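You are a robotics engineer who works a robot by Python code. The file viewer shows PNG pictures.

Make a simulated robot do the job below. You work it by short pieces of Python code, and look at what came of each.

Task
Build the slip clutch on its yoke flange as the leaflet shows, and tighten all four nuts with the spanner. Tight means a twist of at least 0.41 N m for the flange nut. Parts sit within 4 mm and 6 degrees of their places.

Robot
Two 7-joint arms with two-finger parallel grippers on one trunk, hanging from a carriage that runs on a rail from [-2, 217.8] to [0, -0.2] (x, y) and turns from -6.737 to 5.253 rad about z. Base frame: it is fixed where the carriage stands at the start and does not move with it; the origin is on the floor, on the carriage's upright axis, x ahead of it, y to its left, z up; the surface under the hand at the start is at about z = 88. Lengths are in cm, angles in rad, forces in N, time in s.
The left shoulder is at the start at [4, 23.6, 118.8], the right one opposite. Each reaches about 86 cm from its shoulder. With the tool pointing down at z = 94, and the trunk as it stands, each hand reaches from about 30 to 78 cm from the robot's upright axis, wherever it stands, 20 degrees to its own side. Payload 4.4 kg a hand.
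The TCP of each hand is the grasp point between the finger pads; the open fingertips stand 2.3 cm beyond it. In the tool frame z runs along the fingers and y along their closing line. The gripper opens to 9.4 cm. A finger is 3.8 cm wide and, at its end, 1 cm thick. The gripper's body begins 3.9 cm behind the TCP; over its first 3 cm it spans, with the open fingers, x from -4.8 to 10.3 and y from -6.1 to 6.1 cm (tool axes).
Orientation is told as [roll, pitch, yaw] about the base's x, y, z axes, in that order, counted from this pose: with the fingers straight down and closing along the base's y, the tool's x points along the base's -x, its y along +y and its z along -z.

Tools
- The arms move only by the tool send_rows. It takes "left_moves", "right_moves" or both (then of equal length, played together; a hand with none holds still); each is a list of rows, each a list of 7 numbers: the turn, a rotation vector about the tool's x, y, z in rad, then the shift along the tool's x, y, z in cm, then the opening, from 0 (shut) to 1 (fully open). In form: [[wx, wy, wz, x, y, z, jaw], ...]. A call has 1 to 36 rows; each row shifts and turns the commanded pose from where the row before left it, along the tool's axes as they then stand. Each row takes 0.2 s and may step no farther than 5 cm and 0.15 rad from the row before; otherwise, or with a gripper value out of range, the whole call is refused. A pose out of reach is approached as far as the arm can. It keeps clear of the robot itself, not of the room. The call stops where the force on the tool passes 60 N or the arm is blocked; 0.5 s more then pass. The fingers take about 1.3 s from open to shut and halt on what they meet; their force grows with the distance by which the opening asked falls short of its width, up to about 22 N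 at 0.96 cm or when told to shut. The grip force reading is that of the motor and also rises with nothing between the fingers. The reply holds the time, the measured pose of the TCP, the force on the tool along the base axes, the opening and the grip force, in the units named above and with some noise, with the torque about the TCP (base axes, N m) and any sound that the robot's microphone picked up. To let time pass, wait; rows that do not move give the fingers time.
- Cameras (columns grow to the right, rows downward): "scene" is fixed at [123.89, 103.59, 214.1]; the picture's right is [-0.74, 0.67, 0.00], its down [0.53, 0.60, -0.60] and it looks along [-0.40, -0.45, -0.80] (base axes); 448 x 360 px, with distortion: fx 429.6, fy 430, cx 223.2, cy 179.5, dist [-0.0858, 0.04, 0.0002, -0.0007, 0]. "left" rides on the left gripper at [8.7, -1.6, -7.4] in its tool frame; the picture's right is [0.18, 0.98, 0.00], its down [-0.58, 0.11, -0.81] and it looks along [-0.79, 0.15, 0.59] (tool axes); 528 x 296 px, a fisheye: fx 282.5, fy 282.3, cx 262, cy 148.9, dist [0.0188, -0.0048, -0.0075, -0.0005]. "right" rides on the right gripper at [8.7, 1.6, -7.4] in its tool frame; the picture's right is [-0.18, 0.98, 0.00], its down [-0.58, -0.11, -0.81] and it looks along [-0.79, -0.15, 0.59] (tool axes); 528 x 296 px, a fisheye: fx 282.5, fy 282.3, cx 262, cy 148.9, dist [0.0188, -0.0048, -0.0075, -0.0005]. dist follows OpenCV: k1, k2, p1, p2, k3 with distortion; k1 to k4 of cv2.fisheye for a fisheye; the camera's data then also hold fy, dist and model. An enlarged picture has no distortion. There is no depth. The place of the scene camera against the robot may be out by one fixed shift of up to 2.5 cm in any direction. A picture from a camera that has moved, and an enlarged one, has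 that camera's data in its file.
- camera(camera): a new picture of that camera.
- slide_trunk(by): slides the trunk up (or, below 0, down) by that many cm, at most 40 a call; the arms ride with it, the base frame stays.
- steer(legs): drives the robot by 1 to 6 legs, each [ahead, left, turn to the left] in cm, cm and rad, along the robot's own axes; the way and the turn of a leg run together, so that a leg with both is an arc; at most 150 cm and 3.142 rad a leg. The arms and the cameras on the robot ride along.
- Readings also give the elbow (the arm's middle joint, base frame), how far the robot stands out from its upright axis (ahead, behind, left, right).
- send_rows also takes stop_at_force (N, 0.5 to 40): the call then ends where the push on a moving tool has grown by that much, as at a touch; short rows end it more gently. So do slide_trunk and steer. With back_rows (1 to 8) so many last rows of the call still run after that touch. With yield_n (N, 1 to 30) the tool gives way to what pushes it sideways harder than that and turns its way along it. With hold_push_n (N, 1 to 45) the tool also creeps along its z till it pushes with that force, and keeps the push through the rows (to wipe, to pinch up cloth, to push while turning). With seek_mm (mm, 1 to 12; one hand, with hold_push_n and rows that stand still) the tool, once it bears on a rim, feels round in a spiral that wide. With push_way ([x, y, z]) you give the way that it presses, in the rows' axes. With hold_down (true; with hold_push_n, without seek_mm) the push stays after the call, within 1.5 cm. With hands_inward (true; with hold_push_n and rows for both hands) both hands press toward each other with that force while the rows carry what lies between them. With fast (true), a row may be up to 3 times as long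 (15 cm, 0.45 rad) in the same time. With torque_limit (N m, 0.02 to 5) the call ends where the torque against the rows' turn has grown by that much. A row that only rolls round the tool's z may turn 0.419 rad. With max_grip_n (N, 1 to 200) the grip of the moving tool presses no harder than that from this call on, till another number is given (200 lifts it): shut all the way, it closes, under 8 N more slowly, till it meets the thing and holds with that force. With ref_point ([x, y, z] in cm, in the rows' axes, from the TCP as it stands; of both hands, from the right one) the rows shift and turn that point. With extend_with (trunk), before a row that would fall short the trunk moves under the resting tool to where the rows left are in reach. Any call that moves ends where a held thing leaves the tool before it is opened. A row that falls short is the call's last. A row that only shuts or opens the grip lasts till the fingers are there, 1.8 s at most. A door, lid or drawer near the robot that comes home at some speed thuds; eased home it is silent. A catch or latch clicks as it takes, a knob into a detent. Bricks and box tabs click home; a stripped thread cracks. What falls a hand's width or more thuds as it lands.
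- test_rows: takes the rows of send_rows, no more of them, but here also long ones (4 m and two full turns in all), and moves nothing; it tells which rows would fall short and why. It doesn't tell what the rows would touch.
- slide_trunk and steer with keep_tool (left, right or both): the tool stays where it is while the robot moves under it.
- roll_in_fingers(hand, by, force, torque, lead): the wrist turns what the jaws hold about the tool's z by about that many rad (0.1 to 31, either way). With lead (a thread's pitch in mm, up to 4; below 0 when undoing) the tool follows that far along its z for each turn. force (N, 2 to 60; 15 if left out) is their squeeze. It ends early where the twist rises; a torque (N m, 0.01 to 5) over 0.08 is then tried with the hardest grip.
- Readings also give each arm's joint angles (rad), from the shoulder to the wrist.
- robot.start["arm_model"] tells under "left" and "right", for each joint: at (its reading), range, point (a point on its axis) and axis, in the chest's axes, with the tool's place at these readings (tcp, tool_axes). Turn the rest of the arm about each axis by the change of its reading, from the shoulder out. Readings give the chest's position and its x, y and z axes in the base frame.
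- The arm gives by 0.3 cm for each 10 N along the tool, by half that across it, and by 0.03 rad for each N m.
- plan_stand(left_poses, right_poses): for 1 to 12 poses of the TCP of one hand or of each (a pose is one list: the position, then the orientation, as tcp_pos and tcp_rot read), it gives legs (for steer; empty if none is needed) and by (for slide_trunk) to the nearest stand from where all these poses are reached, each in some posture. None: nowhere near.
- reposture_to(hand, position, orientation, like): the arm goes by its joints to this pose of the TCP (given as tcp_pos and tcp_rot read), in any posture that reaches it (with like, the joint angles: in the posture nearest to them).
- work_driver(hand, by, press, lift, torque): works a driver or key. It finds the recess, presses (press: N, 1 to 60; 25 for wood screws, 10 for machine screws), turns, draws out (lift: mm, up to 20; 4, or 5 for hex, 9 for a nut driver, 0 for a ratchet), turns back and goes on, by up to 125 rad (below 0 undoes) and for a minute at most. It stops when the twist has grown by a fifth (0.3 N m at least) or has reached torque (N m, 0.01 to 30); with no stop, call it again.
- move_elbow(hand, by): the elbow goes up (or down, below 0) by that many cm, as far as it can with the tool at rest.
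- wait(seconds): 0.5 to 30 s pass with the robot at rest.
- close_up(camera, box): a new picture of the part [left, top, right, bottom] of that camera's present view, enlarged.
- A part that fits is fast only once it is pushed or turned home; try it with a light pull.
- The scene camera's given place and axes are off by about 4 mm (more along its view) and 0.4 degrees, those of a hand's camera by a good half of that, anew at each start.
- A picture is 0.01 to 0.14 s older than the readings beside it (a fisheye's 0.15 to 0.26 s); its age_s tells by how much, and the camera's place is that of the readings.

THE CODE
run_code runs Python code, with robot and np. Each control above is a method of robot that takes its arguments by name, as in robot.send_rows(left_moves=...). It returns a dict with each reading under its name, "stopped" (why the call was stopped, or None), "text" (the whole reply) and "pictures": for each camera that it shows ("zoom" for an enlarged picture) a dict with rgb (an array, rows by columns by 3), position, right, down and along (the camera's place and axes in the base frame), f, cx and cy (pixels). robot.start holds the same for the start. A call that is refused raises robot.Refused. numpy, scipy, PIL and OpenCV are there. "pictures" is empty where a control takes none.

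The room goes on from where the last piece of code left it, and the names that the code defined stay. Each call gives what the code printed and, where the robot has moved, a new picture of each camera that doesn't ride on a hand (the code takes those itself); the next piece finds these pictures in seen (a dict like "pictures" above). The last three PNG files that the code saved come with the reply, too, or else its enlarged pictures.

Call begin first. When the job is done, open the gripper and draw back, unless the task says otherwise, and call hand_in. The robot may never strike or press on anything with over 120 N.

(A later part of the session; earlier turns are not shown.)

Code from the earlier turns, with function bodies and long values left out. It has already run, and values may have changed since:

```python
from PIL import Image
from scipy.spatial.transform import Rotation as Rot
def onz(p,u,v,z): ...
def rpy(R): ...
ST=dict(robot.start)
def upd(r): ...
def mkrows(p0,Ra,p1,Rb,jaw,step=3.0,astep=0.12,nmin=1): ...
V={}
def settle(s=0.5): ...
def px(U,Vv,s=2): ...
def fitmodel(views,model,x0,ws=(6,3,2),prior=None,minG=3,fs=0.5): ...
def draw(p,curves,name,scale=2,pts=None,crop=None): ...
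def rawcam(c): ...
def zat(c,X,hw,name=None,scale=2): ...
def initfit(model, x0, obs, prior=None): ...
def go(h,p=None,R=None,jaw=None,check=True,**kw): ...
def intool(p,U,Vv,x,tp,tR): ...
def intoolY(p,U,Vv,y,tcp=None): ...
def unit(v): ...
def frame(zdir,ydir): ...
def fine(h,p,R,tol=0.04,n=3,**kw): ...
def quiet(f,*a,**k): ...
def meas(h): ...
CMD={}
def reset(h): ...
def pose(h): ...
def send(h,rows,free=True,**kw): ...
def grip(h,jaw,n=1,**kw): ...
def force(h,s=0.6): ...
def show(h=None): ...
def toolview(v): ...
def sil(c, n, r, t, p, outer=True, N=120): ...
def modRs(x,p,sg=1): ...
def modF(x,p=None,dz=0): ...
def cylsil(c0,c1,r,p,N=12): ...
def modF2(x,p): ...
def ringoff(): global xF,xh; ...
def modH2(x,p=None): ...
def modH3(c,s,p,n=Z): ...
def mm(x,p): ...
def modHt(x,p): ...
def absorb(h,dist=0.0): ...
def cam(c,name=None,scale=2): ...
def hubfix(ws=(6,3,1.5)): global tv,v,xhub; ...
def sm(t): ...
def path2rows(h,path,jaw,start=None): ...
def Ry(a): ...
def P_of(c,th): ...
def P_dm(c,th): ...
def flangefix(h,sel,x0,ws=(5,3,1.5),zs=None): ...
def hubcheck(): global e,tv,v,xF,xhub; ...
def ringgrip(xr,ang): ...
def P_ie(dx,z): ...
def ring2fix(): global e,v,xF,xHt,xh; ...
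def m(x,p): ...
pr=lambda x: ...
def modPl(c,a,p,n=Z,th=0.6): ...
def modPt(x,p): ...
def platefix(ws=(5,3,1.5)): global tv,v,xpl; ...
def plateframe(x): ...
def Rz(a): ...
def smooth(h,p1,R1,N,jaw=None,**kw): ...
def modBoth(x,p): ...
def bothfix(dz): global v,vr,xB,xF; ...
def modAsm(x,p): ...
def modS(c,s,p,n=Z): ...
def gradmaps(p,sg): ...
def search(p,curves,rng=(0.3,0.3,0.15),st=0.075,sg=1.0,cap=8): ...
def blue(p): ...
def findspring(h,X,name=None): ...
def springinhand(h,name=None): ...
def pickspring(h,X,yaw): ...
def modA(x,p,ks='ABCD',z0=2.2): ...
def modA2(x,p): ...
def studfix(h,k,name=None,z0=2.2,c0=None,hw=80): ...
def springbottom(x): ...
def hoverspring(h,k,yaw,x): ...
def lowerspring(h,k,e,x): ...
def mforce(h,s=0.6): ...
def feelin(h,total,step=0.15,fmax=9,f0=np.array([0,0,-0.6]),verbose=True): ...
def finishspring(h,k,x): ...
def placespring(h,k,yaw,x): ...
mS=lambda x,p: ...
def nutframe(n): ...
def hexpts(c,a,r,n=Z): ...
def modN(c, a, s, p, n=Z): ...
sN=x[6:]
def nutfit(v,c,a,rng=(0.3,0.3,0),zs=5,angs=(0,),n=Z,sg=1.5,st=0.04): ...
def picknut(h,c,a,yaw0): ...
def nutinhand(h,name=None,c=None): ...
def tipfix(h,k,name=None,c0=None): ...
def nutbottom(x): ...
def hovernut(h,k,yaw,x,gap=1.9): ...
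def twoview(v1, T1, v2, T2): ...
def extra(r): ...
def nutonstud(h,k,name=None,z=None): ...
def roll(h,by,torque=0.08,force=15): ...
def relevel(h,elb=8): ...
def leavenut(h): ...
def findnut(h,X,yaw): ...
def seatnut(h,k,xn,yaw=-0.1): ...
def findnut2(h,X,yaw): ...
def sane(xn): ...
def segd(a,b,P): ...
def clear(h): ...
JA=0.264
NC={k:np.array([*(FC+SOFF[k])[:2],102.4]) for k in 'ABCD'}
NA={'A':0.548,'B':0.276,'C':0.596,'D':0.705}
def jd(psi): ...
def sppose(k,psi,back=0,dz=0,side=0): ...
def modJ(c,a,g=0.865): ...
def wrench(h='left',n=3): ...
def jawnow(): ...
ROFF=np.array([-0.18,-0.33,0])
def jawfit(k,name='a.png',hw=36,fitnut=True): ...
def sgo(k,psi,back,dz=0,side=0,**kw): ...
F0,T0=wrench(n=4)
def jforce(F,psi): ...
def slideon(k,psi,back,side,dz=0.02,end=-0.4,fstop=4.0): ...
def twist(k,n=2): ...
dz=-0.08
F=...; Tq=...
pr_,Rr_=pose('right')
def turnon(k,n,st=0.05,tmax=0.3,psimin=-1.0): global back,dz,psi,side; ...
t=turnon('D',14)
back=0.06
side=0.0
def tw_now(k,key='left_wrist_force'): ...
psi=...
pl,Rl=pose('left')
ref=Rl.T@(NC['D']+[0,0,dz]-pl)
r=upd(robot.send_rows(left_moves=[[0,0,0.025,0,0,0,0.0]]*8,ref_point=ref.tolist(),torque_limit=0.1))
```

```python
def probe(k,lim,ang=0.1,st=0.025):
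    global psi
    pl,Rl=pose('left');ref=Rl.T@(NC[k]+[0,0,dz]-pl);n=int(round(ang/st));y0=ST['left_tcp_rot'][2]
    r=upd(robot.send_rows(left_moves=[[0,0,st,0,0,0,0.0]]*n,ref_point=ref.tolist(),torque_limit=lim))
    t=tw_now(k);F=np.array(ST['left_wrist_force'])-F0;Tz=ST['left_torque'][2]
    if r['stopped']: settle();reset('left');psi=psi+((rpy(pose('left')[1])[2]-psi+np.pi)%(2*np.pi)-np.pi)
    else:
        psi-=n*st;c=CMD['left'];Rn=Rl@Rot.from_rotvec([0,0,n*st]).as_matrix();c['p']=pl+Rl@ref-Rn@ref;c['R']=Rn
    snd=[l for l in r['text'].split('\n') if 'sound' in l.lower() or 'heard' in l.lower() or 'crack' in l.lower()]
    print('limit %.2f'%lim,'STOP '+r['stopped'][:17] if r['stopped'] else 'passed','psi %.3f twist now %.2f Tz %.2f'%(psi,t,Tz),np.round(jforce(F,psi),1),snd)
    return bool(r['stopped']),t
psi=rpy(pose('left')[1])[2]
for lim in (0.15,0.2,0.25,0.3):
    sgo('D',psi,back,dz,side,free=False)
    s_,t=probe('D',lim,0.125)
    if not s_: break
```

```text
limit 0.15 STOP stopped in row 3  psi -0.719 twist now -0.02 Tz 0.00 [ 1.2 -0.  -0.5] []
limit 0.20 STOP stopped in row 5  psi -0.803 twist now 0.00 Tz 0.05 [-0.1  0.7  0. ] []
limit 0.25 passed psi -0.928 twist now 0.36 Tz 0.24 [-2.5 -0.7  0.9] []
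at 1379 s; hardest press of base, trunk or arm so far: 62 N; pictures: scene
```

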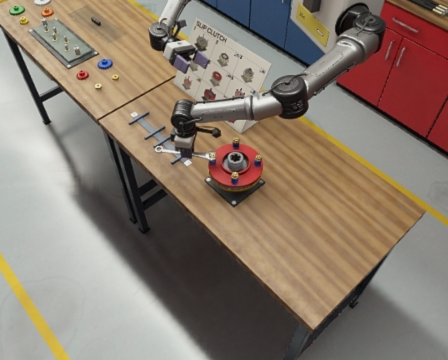

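```python
LOG={'D':[]}
def turn2(k,n,st=0.1,tmax=0.5,psimin=-2.4):
    global psi,back,side,dz
    for i in range(n):
        if psi-st<psimin: print('end of swing');break
        m=max(2,int(round(st/0.025)));path=[sppose(k,psi-st*(j+1)/m,back,dz,side) for j in range(m)];psi-=st
        r=send('left',path2rows('left',path,0.0),free=False);t=tw_now(k);Fi=np.array(ST['left_wrist_force'])-F0;Tz=ST['left_torque'][2]
        settle(0.5);t2=tw_now(k,'left_mean force');f=jforce(np.array(ST['left_mean force'])-F0,psi)
        LOG.setdefault(k,[]).append((psi,t,t2))
        print('psi %.3f meas %.3f twist %.2f then %.2f Tz %.2f'%(psi,ST['left_tcp_rot'][2],t,t2,Tz),np.round(f,1),'w',ST['left_width'],'b %.2f s %.2f dz %.2f'%(back,side,dz))
        if r['stopped'] or t>tmax: break
        if abs(f[1])>2.5+6*t2: side+=np.sign(f[1])*0.04
        if f[0]<-3.0: back+=0.04
        if f[2]>1.2: dz+=0.04
turn2('D',6,0.1,0.5)
v=zat('right',NC['D']+ROFF,36,'a.png');v=cam('left','b.png')
```

```text
psi -1.028 meas -1.029 twist 0.24 then 0.21 Tz 0.15 [-2.4  0.3 -0.2] w 1.82 b 0.06 s 0.00 dz -0.04
psi -1.128 meas -1.127 twist 0.36 then 0.27 Tz 0.34 [-4.4  0.6 -0.2] w 1.82 b 0.06 s 0.00 dz -0.04
psi -1.228 meas -1.221 twist 0.39 then 0.24 Tz 0.53 [-2.8  2.3 -0.9] w 1.82 b 0.10 s 0.00 dz -0.04
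psi -1.328 meas -1.321 twist 0.25 then 0.26 Tz 0.45 [-3.6  2.4 -0.4] w 1.82 b 0.10 s 0.00 dz -0.04
psi -1.428 meas -1.419 twist 0.42 then 0.33 Tz 0.38 [-4.   2.2  0.4] w 1.82 b 0.14 s 0.00 dz -0.04
psi -1.528 meas -1.523 twist 0.45 then 0.35 Tz 0.46 [-3.8  1.5 -0.3] w 1.82 b 0.18 s 0.00 dz -0.04
at 1389 s; hardest press of base, trunk or arm so far: 62 N; pictures: scene, a.png, b.png
```

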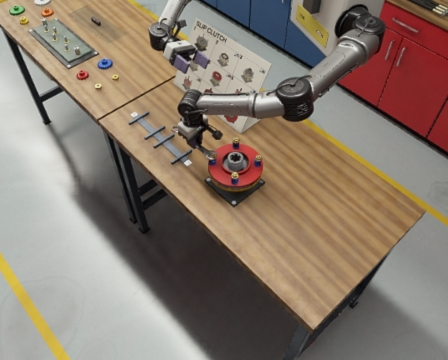

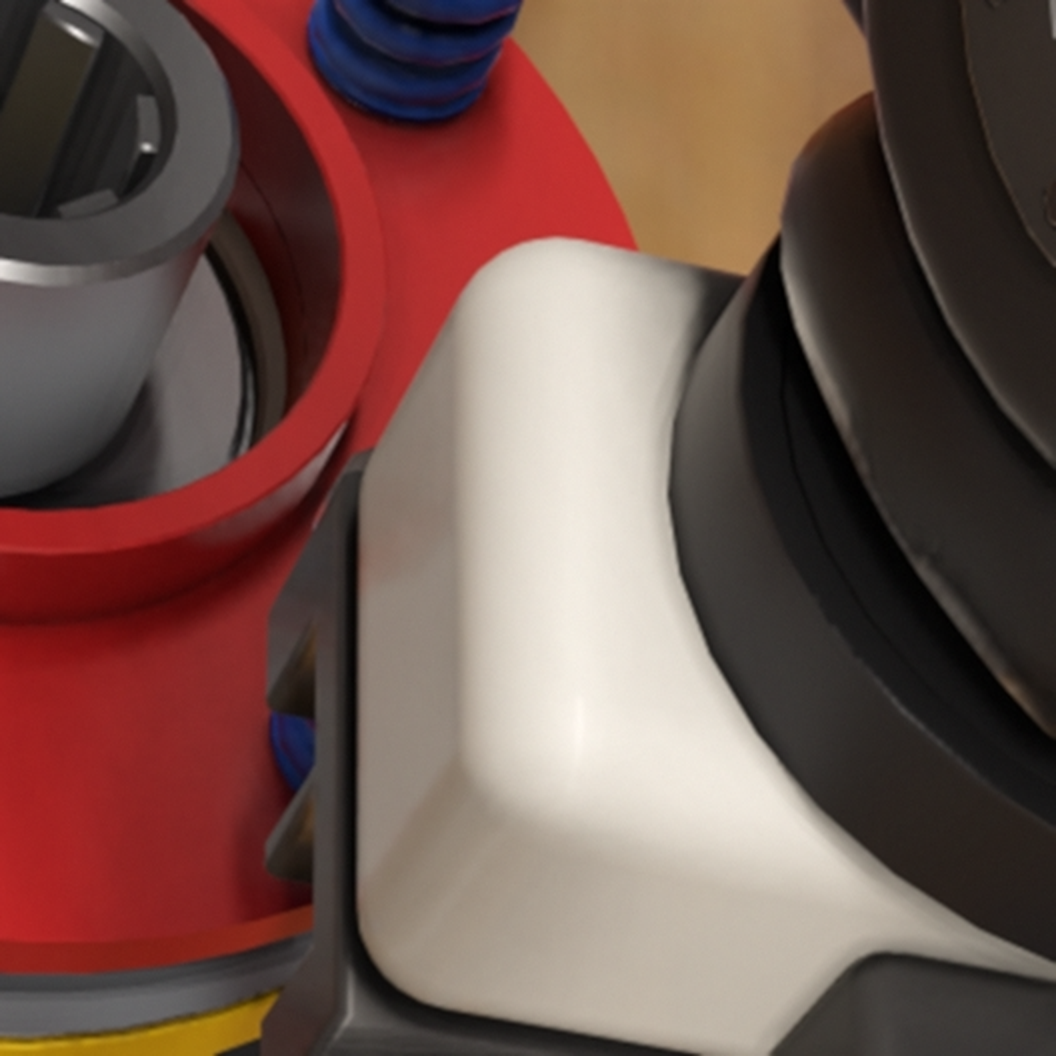

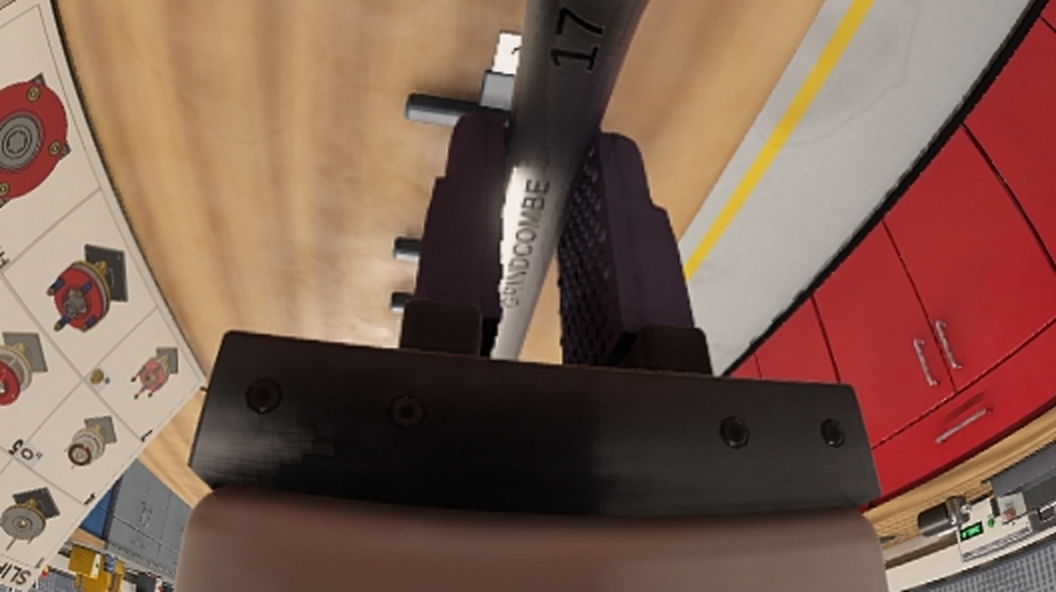

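```python
def turn2(k,n,st=0.1,tmax=0.5,psimin=-2.4):
    global psi,back,side,dz
    for i in range(n):
        if psi-st<psimin: print('end of swing');break
        m=max(2,int(round(st/0.025)));path=[sppose(k,psi-st*(j+1)/m,back,dz,side) for j in range(m)];psi-=st
        r=send('left',path2rows('left',path,0.0),free=False);t=tw_now(k);Fi=np.array(ST['left_wrist_force'])-F0;Tz=ST['left_torque'][2]
        settle(0.5);t2=tw_now(k,'left_mean force');f=jforce(np.array(ST['left_mean force'])-F0,psi);Tz2=ST['left_torque'][2]
        LOG.setdefault(k,[]).append((psi,t,t2))
        print('psi %.3f meas %.3f twist %.2f then %.2f Tz %.2f'%(psi,ST['left_tcp_rot'][2],t,t2,Tz),np.round(f,1),'w',ST['left_width'],'b %.2f s %.2f dz %.2f'%(back,side,dz))
        if r['stopped'] or (t>tmax and t2>0.7*tmax) or t>tmax+0.15: break
        side+=np.clip(0.25*((Tz+Tz2)/2-0.25*(t+t2)/2),-0.07,0.07)
        if f[0]<-3.0-4*t2: back+=0.04
        if f[0]>0.3 and back>-0.1: back-=0.02
        if f[2]>1.2: dz+=0.04
side=0.07
turn2('D',6,0.1,0.56,-2.35)
v=zat('scene',NC['D'],28,'a.png')
```

```text
psi -1.628 meas -1.622 twist 0.32 then 0.26 Tz 0.30 [-2.9  0.4  0.5] w 1.82 b 0.22 s 0.07 dz -0.04
psi -1.728 meas -1.729 twist 0.40 then 0.40 Tz 0.13 [-5.7 -2.  -0.5] w 1.82 b 0.22 s 0.12 dz -0.04
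psi -1.828 meas -1.825 twist 0.54 then 0.43 Tz 0.20 [-4.2 -2.1  0. ] w 1.82 b 0.26 s 0.12 dz -0.04
psi -1.928 meas -1.937 twist 0.49 then 0.44 Tz 0.06 [-6.1 -3.4  0.7] w 1.82 b 0.26 s 0.14 dz -0.04
psi -2.028 meas -2.033 twist 0.44 then 0.39 Tz -0.02 [-5.  -3.3 -0.1] w 1.82 b 0.30 s 0.12 dz -0.04
psi -2.128 meas -2.130 twist 0.47 then 0.40 Tz 0.24 [-4.9 -1.9  0.4] w 1.82 b 0.34 s 0.09 dz -0.04
at 1400 s; hardest press of base, trunk or arm so far: 62 N; pictures: scene, a.png
```

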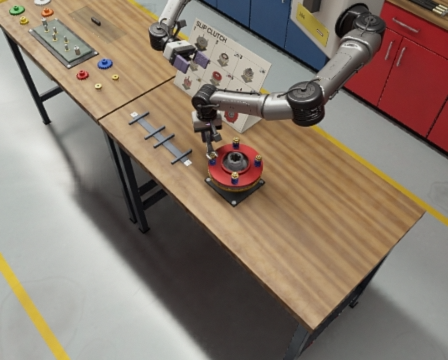

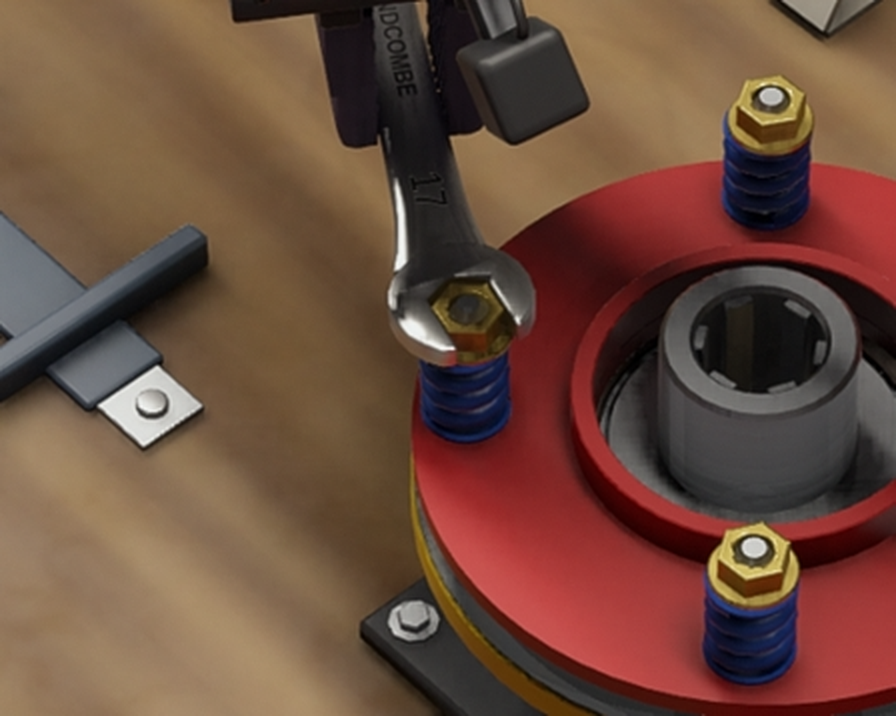

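```python
turn2('D',5,0.095,0.6,-2.62)
A_=np.array(LOG['D']);print(np.polyfit(0.37-A_[:,0],A_[:,1],1),np.polyfit(0.37-A_[:,0],A_[:,2],1))
v=zat('scene',NC['D']+[-4,0,0],28,'a.png');v=cam('right','b.png')
```

```text
psi -2.223 meas -2.224 twist 0.59 then 0.46 Tz 0.25 [-5.6 -2.1 -0.9] w 1.82 b 0.38 s 0.11 dz -0.04
psi -2.318 meas -2.321 twist 0.67 then 0.38 Tz 0.04 [-2.9 -3.3  0.8] w 1.8 b 0.42 s 0.13 dz -0.04
psi -2.413 meas -2.416 twist 0.54 then 0.35 Tz 0.14 [-3.8 -3.2  1.3] w 1.79 b 0.42 s 0.10 dz -0.04
psi -2.508 meas -2.513 twist 0.47 then 0.44 Tz 0.04 [-3.5 -4.3 -0.5] w 1.79 b 0.42 s 0.09 dz 0.00
psi -2.603 meas -2.607 twist 0.54 then 0.52 Tz 0.08 [-3.7 -4.3  0.4] w 1.79 b 0.42 s 0.07 dz 0.00
[0.181 0.049] [0.146 0.039]
at 1408 s; hardest press of base, trunk or arm so far: 62 N; pictures: scene, a.png, b.png
```

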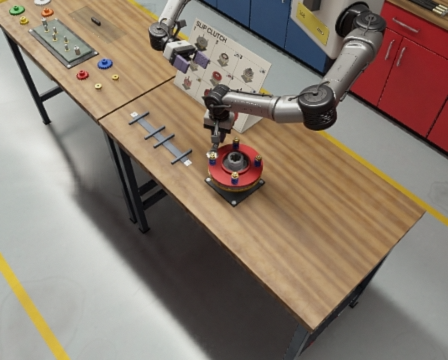

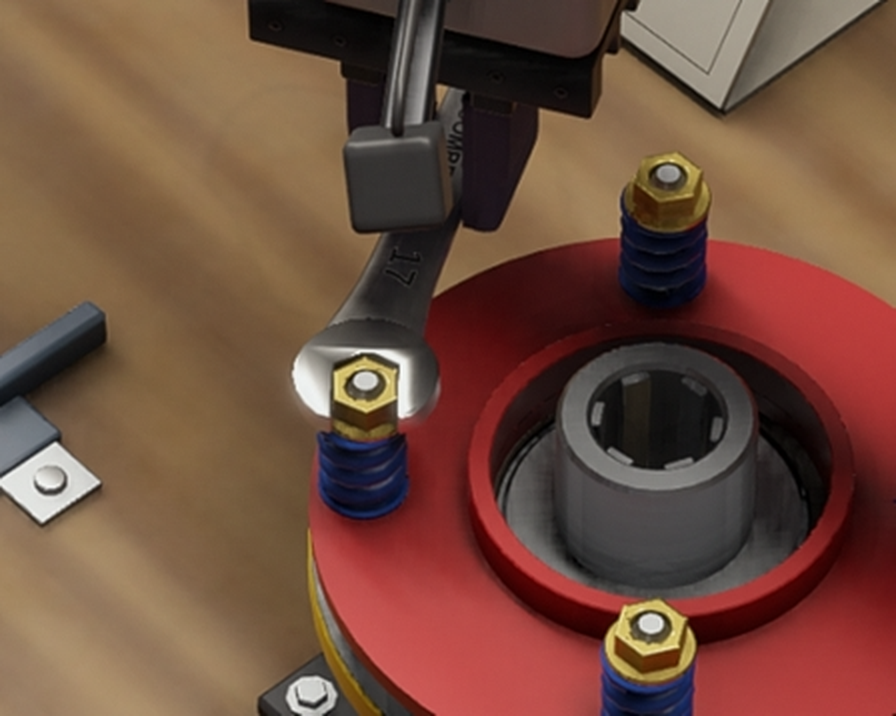

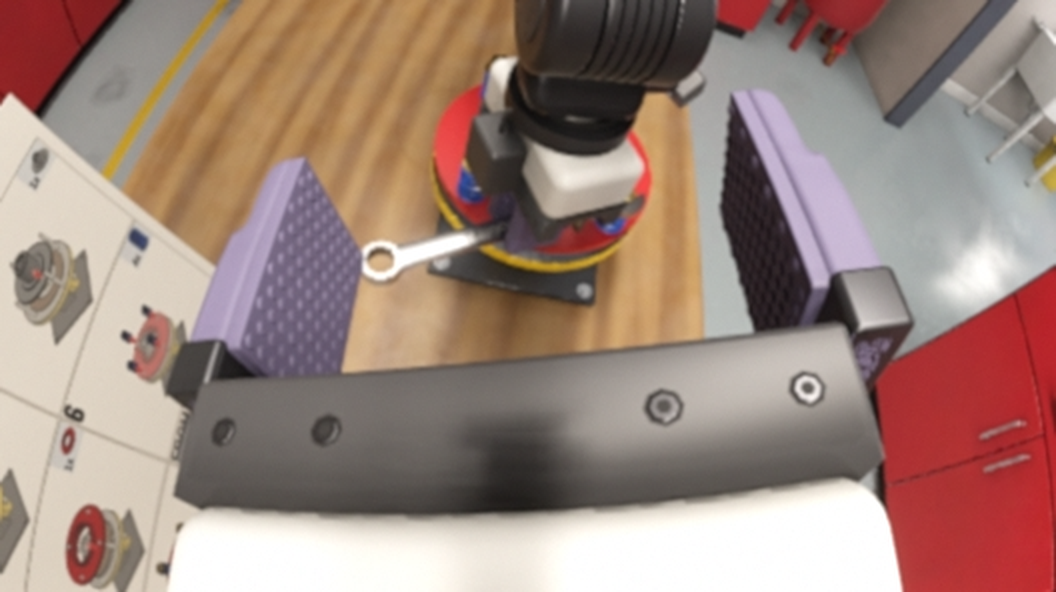

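```python
def takeoff(k):
    global psi,back,side,dz
    psi+=0.045;side-=0.05;sgo(k,psi,back,dz,side,free=False);t,F,Tq=twist(k,1);f=jforce(F,psi);print('unloaded %.2f'%t,np.round(f,1))
    for i in range(3):
        if abs(f[1])<1.0: break
        side+=np.sign(f[1])*0.05;sgo(k,psi,back,dz,side,free=False);t,F,Tq=twist(k,1);f=jforce(F,psi);print('   side %.2f twist %.2f'%(side,t),np.round(f,1))
    for b in (back+0.3,back+0.7,1.6,2.2):
        sgo(k,psi,b,dz,side,free=False);t,F,Tq=twist(k,1);f=jforce(F,psi);print('   back %.1f twist %.2f'%(b,t),np.round(f,1))
        if f[0]>7: print('stuck');return False
    sgo(k,psi,2.9,dz,side,free=False);sgo(k,psi,2.9,2.0,side);smooth('left',*sppose(k,psi,2.9,5.0,side),8);show('left');return True
takeoff('D')
v=cam('left','a.png');v=zat('scene',NC['D']+[-4,0,0],28,'b.png')
```

```text
unloaded 0.06 [-2.9 -0.5 -0.3]
   back 0.7 twist 0.05 [ 0.6 -1.1  0.2]
   back 1.1 twist 0.04 [-0.5 -1.4  0. ]
   back 1.6 twist 0.01 [-0.2 -1.   0.2]
   back 2.2 twist 0.07 [ 0.3 -1.5 -0.1]
  (pose off by [ 0.237  0.324 -0.056] [ 0.226  0.34  -0.156] )
left pos [ 56.61  24.71 109.47] cmd [ 56.6   24.83 109.41] rot [-0.004 -0.004 -2.555] F [-0.3, -0.1, -0.4] T [0.03, -0.01, 0.0] w 1.79 gf 22.3 
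    q [1.585, 0.62, -1.794, 1.681, 1.564, -1.358, -1.197] elb [47.03, 55.24, 133.11] t 1417.7 chestz 132.97
at 1418 s; hardest press of base, trunk or arm so far: 62 N; pictures: scene, a.png, b.png
```

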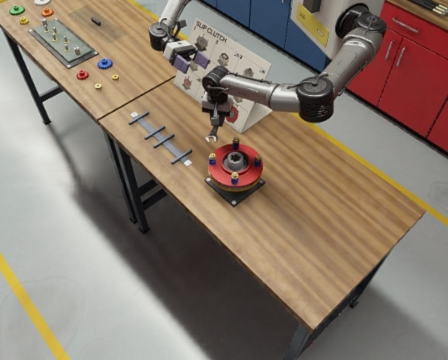

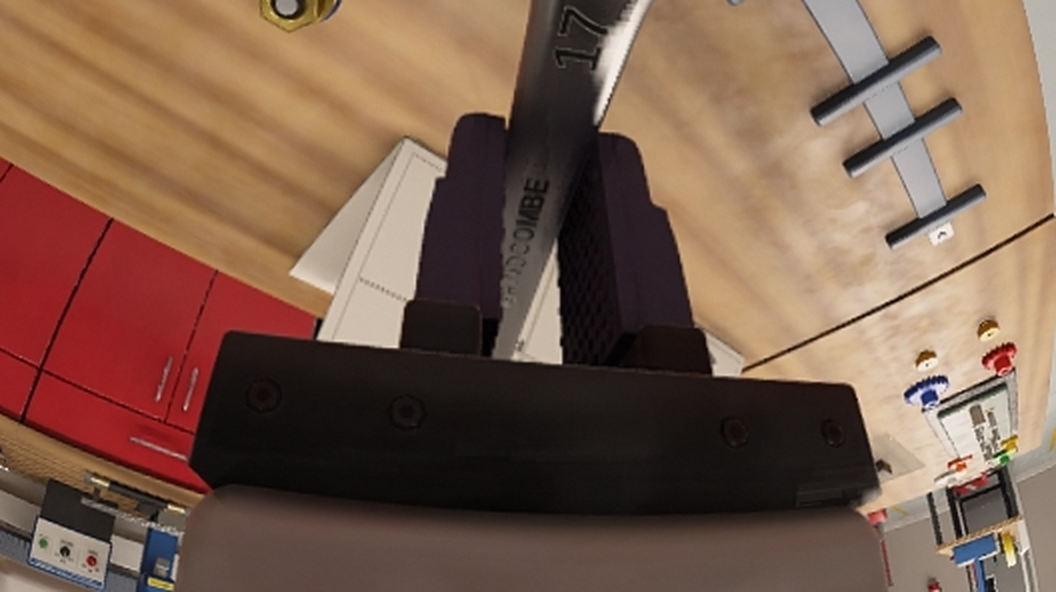

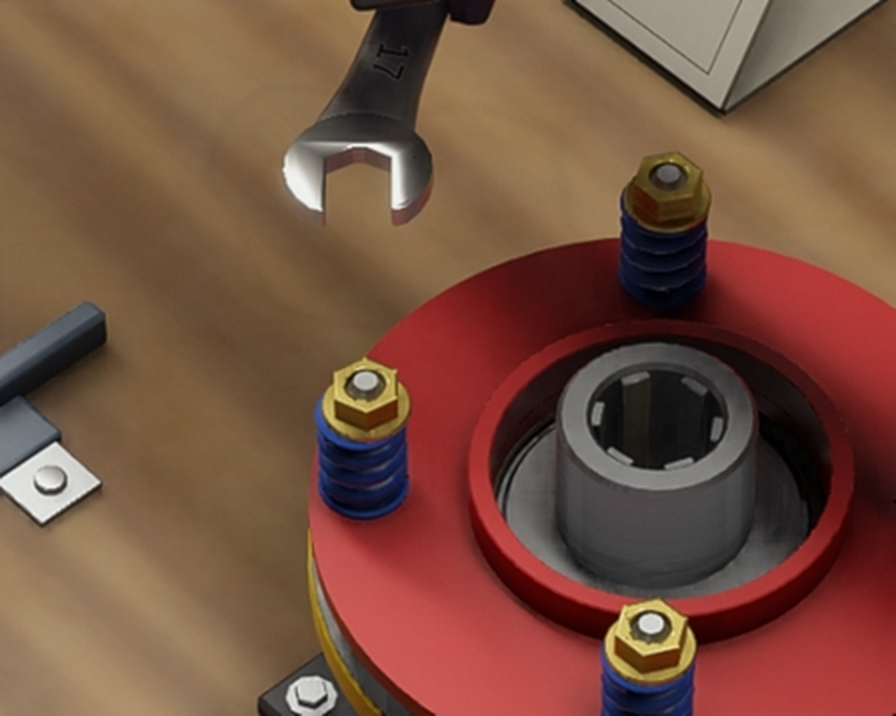

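```python
NA['D']=(-2.603+JA+0.06)%(np.pi/3)
def testpath(h,poses):
    p0,Ra=pose(h);rows=[]
    for p,R in poses:
        rows+=mkrows(p0,Ra,p,R,0.0,12,0.45);p0,Ra=p,R
    t=robot.test_rows(**{h+'_moves':rows});return len(rows),t['text'][:330]
print(testpath('left',[sppose('B',-2.081,3,6)]))
for e in (-3.2,-3.5,-3.8,-4.2):
    print(e,testpath('left',[sppose('B',-2.081,3,6)]+[sppose('B',a,0,0) for a in np.linspace(-2.081,e,6)]))
for e in (2.107,3.154):
    print(e,testpath('left',[sppose('B',a,3,6) for a in (-2,-0.7,0.6,e)]+[sppose('B',a,0,0) for a in np.linspace(e,0.53,6)]))
```

```text
(2, 'every row is in reach')
-3.2 (8, 'every row is in reach')
-3.5 (8, 'every row is in reach')
-3.8 (8, 'every row is in reach')
-4.2 (8, 'left hand would fall short: row 8 (row 8: joint 3, 7 at its end (1 is at the shoulder); short by 0.3 cm and 0.035 rad; another posture of the arm reaches the last pose; with extend_with the robot looks for a place from which the rows are in reach)')
2.107 (18, 'every row is in reach')
3.154 (25, 'left hand would fall short: row 12, 13, 14, 15, 16, 17, 18, 19 (row 12: joint 6, 7 at its end (1 is at the shoulder); short by 2.6 cm and 0.279 rad; another posture of the arm reaches the last pose; with extend_with the robot looks for a place from which the rows are in reach)')
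at 1418 s; hardest press of base, trunk or arm so far: 62 N; pictures: scene
```

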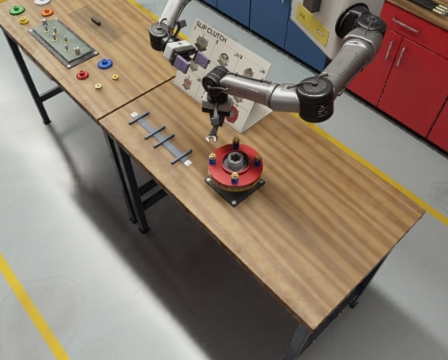

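```python
def nutgap(k,p,R):
    g=99
    for j in 'ABCD':
        if j==k: continue
        q=R.T@(NC[j]-p)
        for x0,x1,hw_ in ((-1.9,1.9,2.3),(-11.5,7,1.4),(6.4,10,2.2)):
            g=min(g,np.hypot(max(x0-q[0],0,q[0]-x1),max(abs(q[1])-hw_,0))-1.25)
    return g
print([round(nutgap('B',*sppose('B',-2.081,b)),2) for b in (0,1,2,2.6,3)],nutgap('D',*sppose('D',-2.6,0.42)))
COFF={'right':np.array([-0.18,-0.33,0]),'scene':np.zeros(3)}
def jawfit(k,c='right',name='a.png',hw=None,ztop=None):
    if hw is None: hw=30 if c=='right' else 22
    zn=(102.75 if ztop is None else ztop)
    sw,aj=jawnow();v=zat(c,(sw+NC[k])/2+COFF[c],hw)
    cn=np.array([*NC[k][:2],zn])+COFF[c];w=1.0 if c=='right' else 0.7
    cn=cn+search(v,modN(cn,NA[k],sN,v)[:7],(0.5,0.5,0),0.05,1.2,cap=6)
    xn=quiet(fitmodel,[v],lambda x,p:modN([x[0],x[1],zn],x[2],sN,p)[:6],[cn[0],cn[1],NA[k]],ws=(3*w,2*w,1.5*w),minG=1.0,prior=lambda x:[(x[2]-NA[k])*20])
    zj=sw[2]+0.40;cj=np.array([*(sw[:2]+xn[:2]-NC[k][:2]),zj])
    cj=cj+search(v,modJ(cj,aj),(0.45,0.45,0),0.05,1.2,cap=6)
    xj=quiet(fitmodel,[v],lambda x,p:modJ([x[0],x[1],zj],x[2]),[cj[0],cj[1],aj],ws=(3*w,2*w,1.5*w),minG=1.0,prior=lambda x:[(x[2]-aj)*100])
    d=np.array([np.cos(aj),np.sin(aj)]);n=np.array([-d[1],d[0]]);e=xn[:2]-xj[:2];e2=(NC[k]-sw)[:2]
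    print(c,'vision: along %.2f side %.3f  nut corner %.3f jaw %.3f | arm: along %.2f side %.3f dz %.2f'%(e@d,e@n,xn[2]%(np.pi/3),xj[2]%(np.pi/3),e2@d,e2@n,sw[2]-NC[k][2]),np.round(xn[:2]-NC[k][:2],2))
    if name: draw(v,modJ([xj[0],xj[1],zj],xj[2])+modN([xn[0],xn[1],zn],xn[2],sN,v)[:6],name)
    return e@d,e@n,v
psi=-2.081-0.008
smooth('left',*sppose('B',psi,2.6,5),24);settle();show('left');clear('left')
smooth('left',*sppose('B',psi,2.6,1.5),10);settle();show('left')
v=cam('right','b.png');jawfit('B','scene');v=cam('left','c.png')
```

```text
[np.float64(1.62), np.float64(1.36), np.float64(1.1), np.float64(0.94), np.float64(0.84)] 2.478973246901065
left pos [ 49.62  33.02 109.5 ] cmd [ 49.61  32.94 109.44] rot [-0.     0.005 -2.096] F [0.1, -0.7, -1.1] T [-0.01, -0.04, -0.01] w 1.79 gf 21.8 
    q [1.581, 0.88, -1.803, 2.049, 1.471, -1.374, -0.62] elb [43.32, 64.18, 132.47] t 1423.2 chestz 132.97 
left clearance to leaflet: upper 35.0 fore 29.4 hand 22.4 cam 33.8
left pos [ 49.45  32.66 105.92] cmd [ 49.54  32.76 105.9 ] rot [-0.001  0.003 -2.088] F [0.3, 1.5, -1.1] T [0.01, -0.05, 0.02] w 1.79 gf 21.9 
    q [1.524, 0.852, -1.859, 2.014, 1.398, -1.297, -0.599] elb [43.81, 63.49, 131.54] t 1426.2 chestz 133.7 
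scene vision: along 3.11 side 0.280  nut corner 0.288 jaw 0.271 | arm: along 2.67 side -0.043 dz 1.55 [-0.3  -0.07]
at 1426 s; hardest press of base, trunk or arm so far: 62 N; pictures: scene, b.png, a.png, c.png
```

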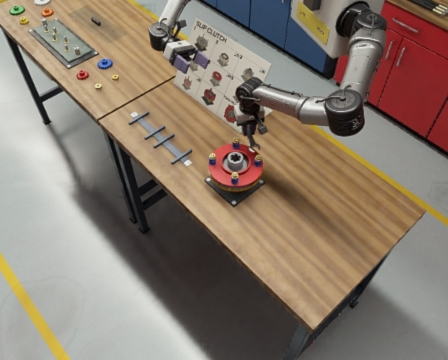

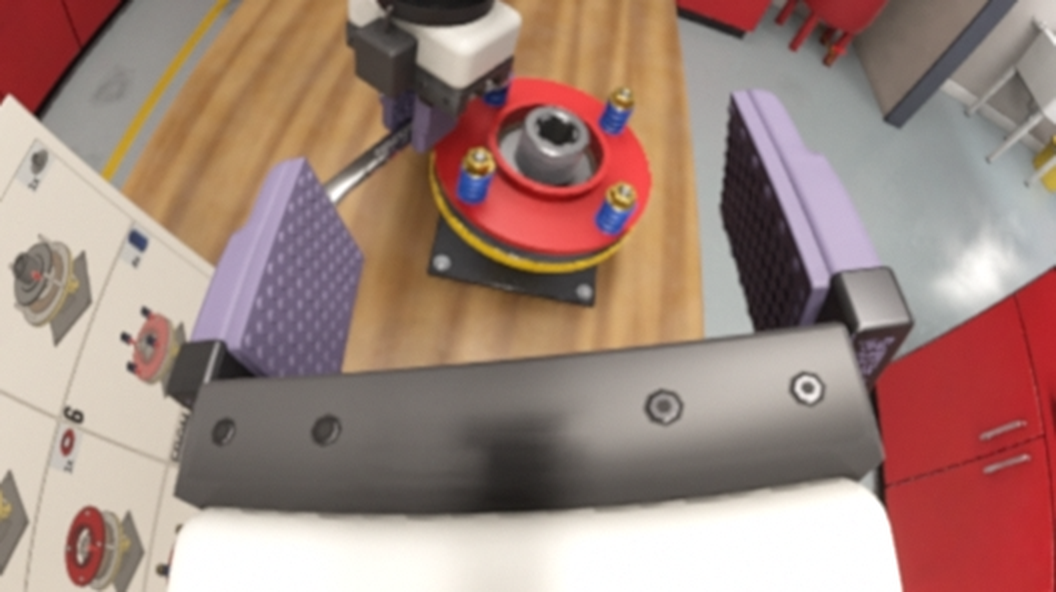

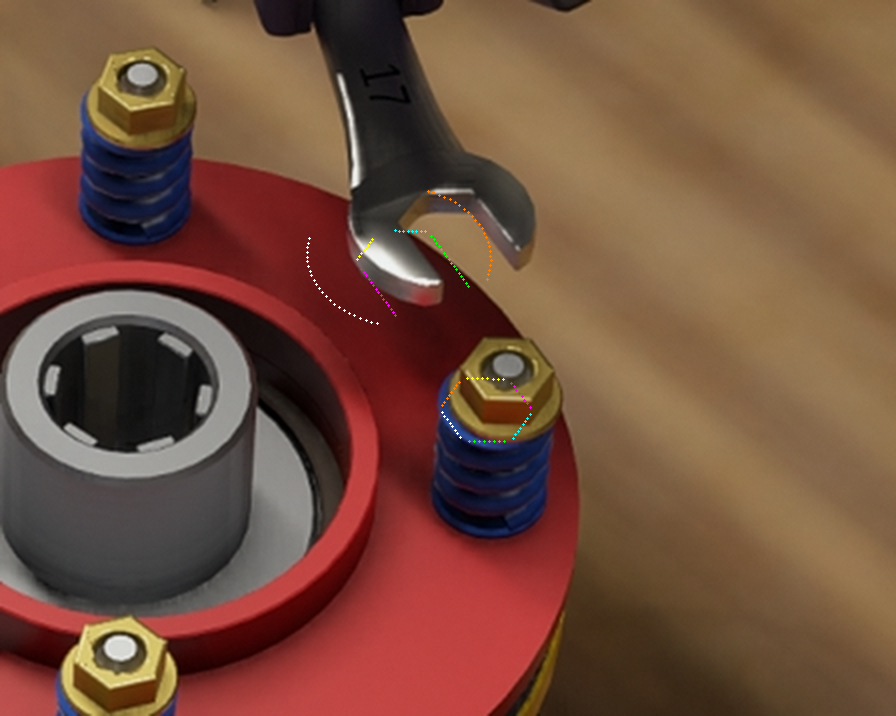

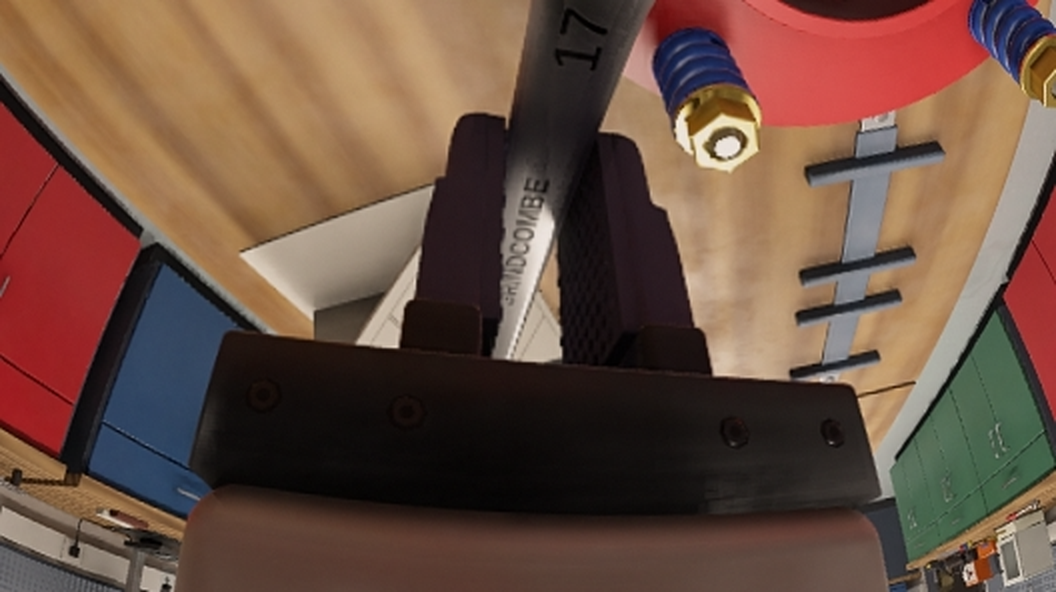

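```python
sw,aj=jawnow();v=zat('scene',(sw+NC['B'])/2,22)
X=onz(v,*px(508,364),102.92);COFF['scene']=np.array([X[0]-NC['B'][0],X[1]-NC['B'][1],0]);print(COFF)
sgo('B',psi,2.5,0.5);settle();sgo('B',psi,2.4,-0.05);F0,T0=wrench(n=4);print(F0,T0);show('left')
al,sd,v=jawfit('B','scene')
```

```text
{'right': array([-0.18, -0.33,  0.  ]), 'scene': array([-1.412, -0.56 ,  0.   ])}
[-0.04   0.008 -1.107] [0.017 0.    0.005]
left pos [ 49.54  33.06 104.3 ] cmd [ 49.62  33.03 104.31] rot [-0.     0.005 -2.088] F [0.4, 0.5, -1.2] T [0.06, 0.06, 0.0] w 1.79 gf 22.1 
    q [1.492, 0.852, -1.868, 1.997, 1.368, -1.274, -0.607] elb [43.65, 63.61, 130.66] t 1430.5 chestz 133.7 
scene vision: along 2.47 side -0.003  nut corner 0.267 jaw 0.270 | arm: along 2.40 side -0.024 dz -0.05 [-1.4  -0.59]
at 1430 s; hardest press of base, trunk or arm so far: 62 N; pictures: scene, a.png
```

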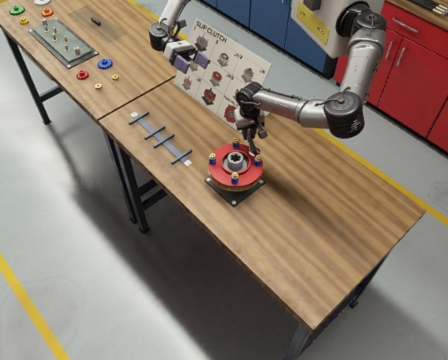

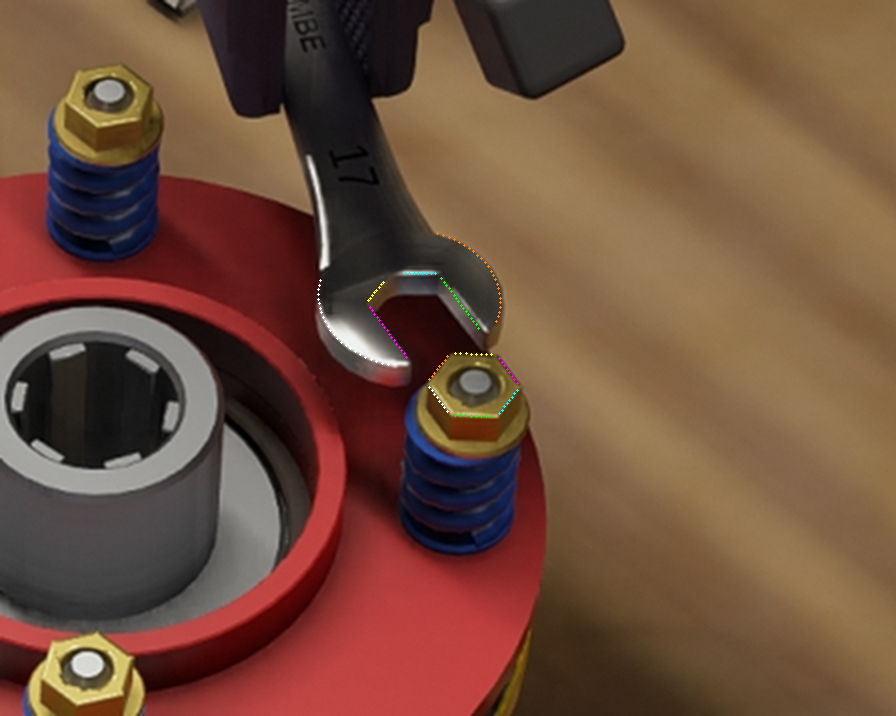

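```python
dz=-0.05
back,side=slideon('B',psi,2.3,0.02,dz,fstop=2.5)
al,sd,v=jawfit('B','scene');show('left')
```

```text
back 2.10 side 0.02 F along,side,up [-0.3 -0.1 -0.2] T [-0.04 -0.02 -0.02]
back 1.98 side 0.02 F along,side,up [-0.8  0.1 -0.3] T [ 0.01 -0.03  0.05]
back 1.86 side 0.02 F along,side,up [-2.1  0.7  0.6] T [-0.03  0.    0.02]
back 1.74 side 0.02 F along,side,up [-2.3  0.6 -0.4] T [-0.02  0.03  0.02]
back 1.62 side 0.02 F along,side,up [ 0.2 -0.  -0.1] T [0.   0.02 0.  ]
back 1.50 side 0.02 F along,side,up [-0.5  0.5 -0.6] T [-0.02  0.02  0.1 ]
back 1.38 side 0.02 F along,side,up [-0.   0.8  0.1] T [ 0.   -0.01  0.02]
back 1.18 side 0.02 F along,side,up [ 0.4  0.  -0.4] T [-0.01  0.03  0.02]
back 0.98 side 0.02 F along,side,up [-0.  -0.1 -0.2] T [-0.03  0.   -0.06]
back 0.78 side 0.02 F along,side,up [ 0.3 -0.7 -0. ] T [-0.03  0.02 -0.1 ]
back 0.58 side 0.02 F along,side,up [-0.   0.1  0.1] T [-0.01 -0.02 -0.02]
back 0.38 side 0.02 F along,side,up [ 0.  -0.1 -0. ] T [-0.04 -0.03  0.02]
back 0.26 side 0.02 F along,side,up [ 0.2  0.6 -0.2] T [-0.05  0.01  0.02]
back 0.14 side 0.02 F along,side,up [-0.1  0.2  0.3] T [-0.03  0.01  0.02]
back 0.02 side 0.02 F along,side,up [-2.   0.8 -1. ] T [-0.09  0.03 -0.02]
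back -0.10 side 0.02 F along,side,up [-6.8  0.9 -0.2] T [-0.13  0.04 -0.02]
scene vision: along 0.27 side -0.146  nut corner 0.264 jaw 0.301 | arm: along -0.10 side -0.020 dz -0.05 [-1.37 -0.58]
left pos [ 50.17  35.26 104.27] cmd [ 50.26  35.45 104.31] rot [ 0.001 -0.006 -2.09 ] F [-2.6, -6.8, -0.8] T [-0.11, 0.04, -0.02] w 1.79 gf 21.3 
    q [1.492, 0.915, -1.866, 2.0, 1.374, -1.265, -0.672] elb [42.77, 65.87, 130.82] t 1447.4 chestz 133.73
at 1447 s; hardest press of base, trunk or arm so far: 62 N; pictures: scene, a.png
```

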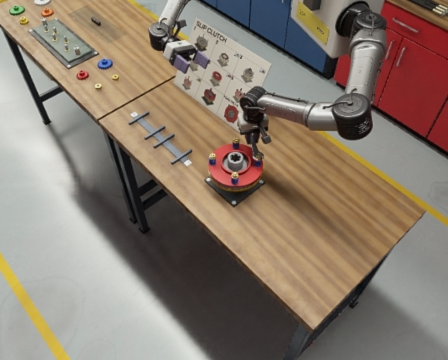

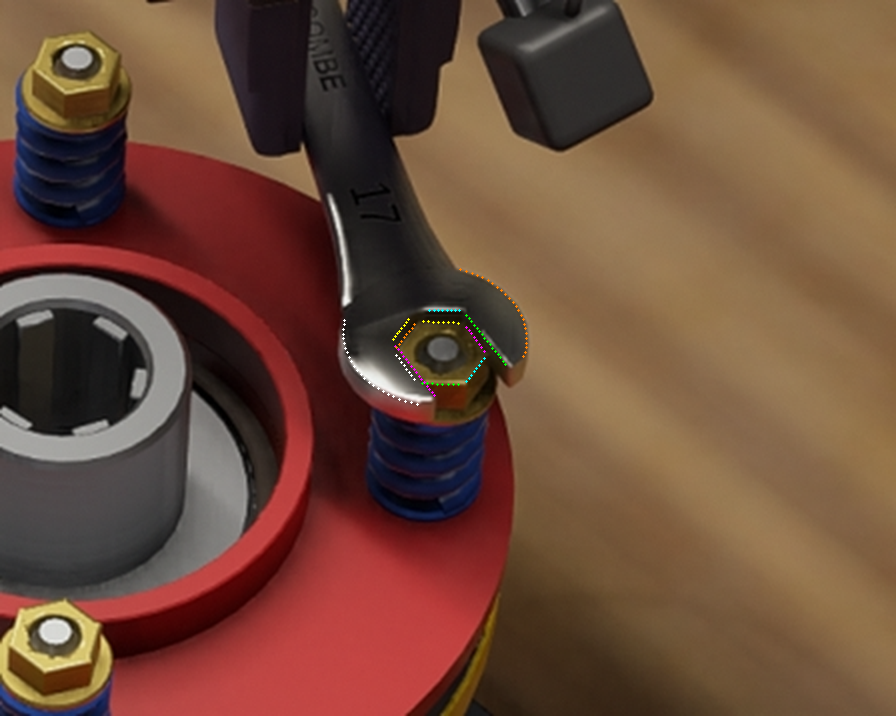

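```python
back=0.14;sgo('B',psi,back,dz,side,free=False)
for i in range(4):
    dz-=0.08;sgo('B',psi,back,dz,side,free=False);t,F,Tq=twist('B',2);print('dz %.2f'%dz,np.round(jforce(F,psi),1),np.round(Tq,2),ST['left_tcp_pos'])
    if F[2]>0.8: break
al,sd,v=jawfit('B','scene',hw=16)
```

```text
dz -0.13 [-2.2  0.7  0. ] [-0.06  0.    0.02] [50.22, 35.28, 104.16]
dz -0.21 [-1.9  1.7 -0.6] [-0.05  0.04  0.1 ] [50.26, 35.15, 104.24]
dz -0.29 [-0.   0.5 -0.1] [0.01 0.   0.02] [50.19, 35.2, 104.06]
dz -0.37 [-1.   2.3  0. ] [-0.03  0.04  0.13] [50.29, 35.21, 103.93]
scene vision: along 0.45 side -0.302  nut corner 0.279 jaw 0.271 | arm: along 0.14 side -0.020 dz -0.37 [-1.37 -0.59]
at 1453 s; hardest press of base, trunk or arm so far: 62 N; pictures: scene, a.png
```

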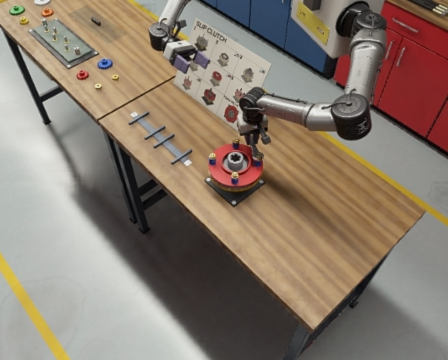

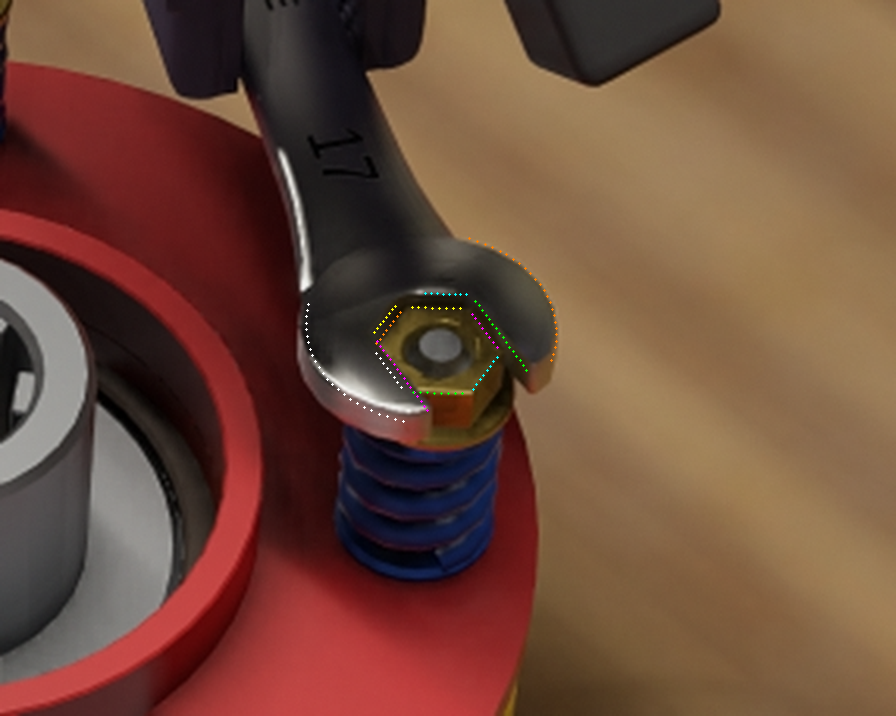

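```python
v=cam('left');a=V['sp12']['rgb'][0:185,225:345];b=v['rgb'][0:185,225:345]
Image.fromarray(np.hstack([a,np.clip(255*(b/255.)**0.7,0,255)]).astype(np.uint8)).resize((1200,925),Image.LANCZOS).save('a.png')
v=zat('right',pose('left')[0]+[-2,-3,-2],60,'b.png')
v=zat('scene',pose('left')[0]+[-1.4,-0.6,-2],40,'c.png')
```

```text
at 1453 s; hardest press of base, trunk or arm so far: 62 N; pictures: a.png, b.png, c.png
```

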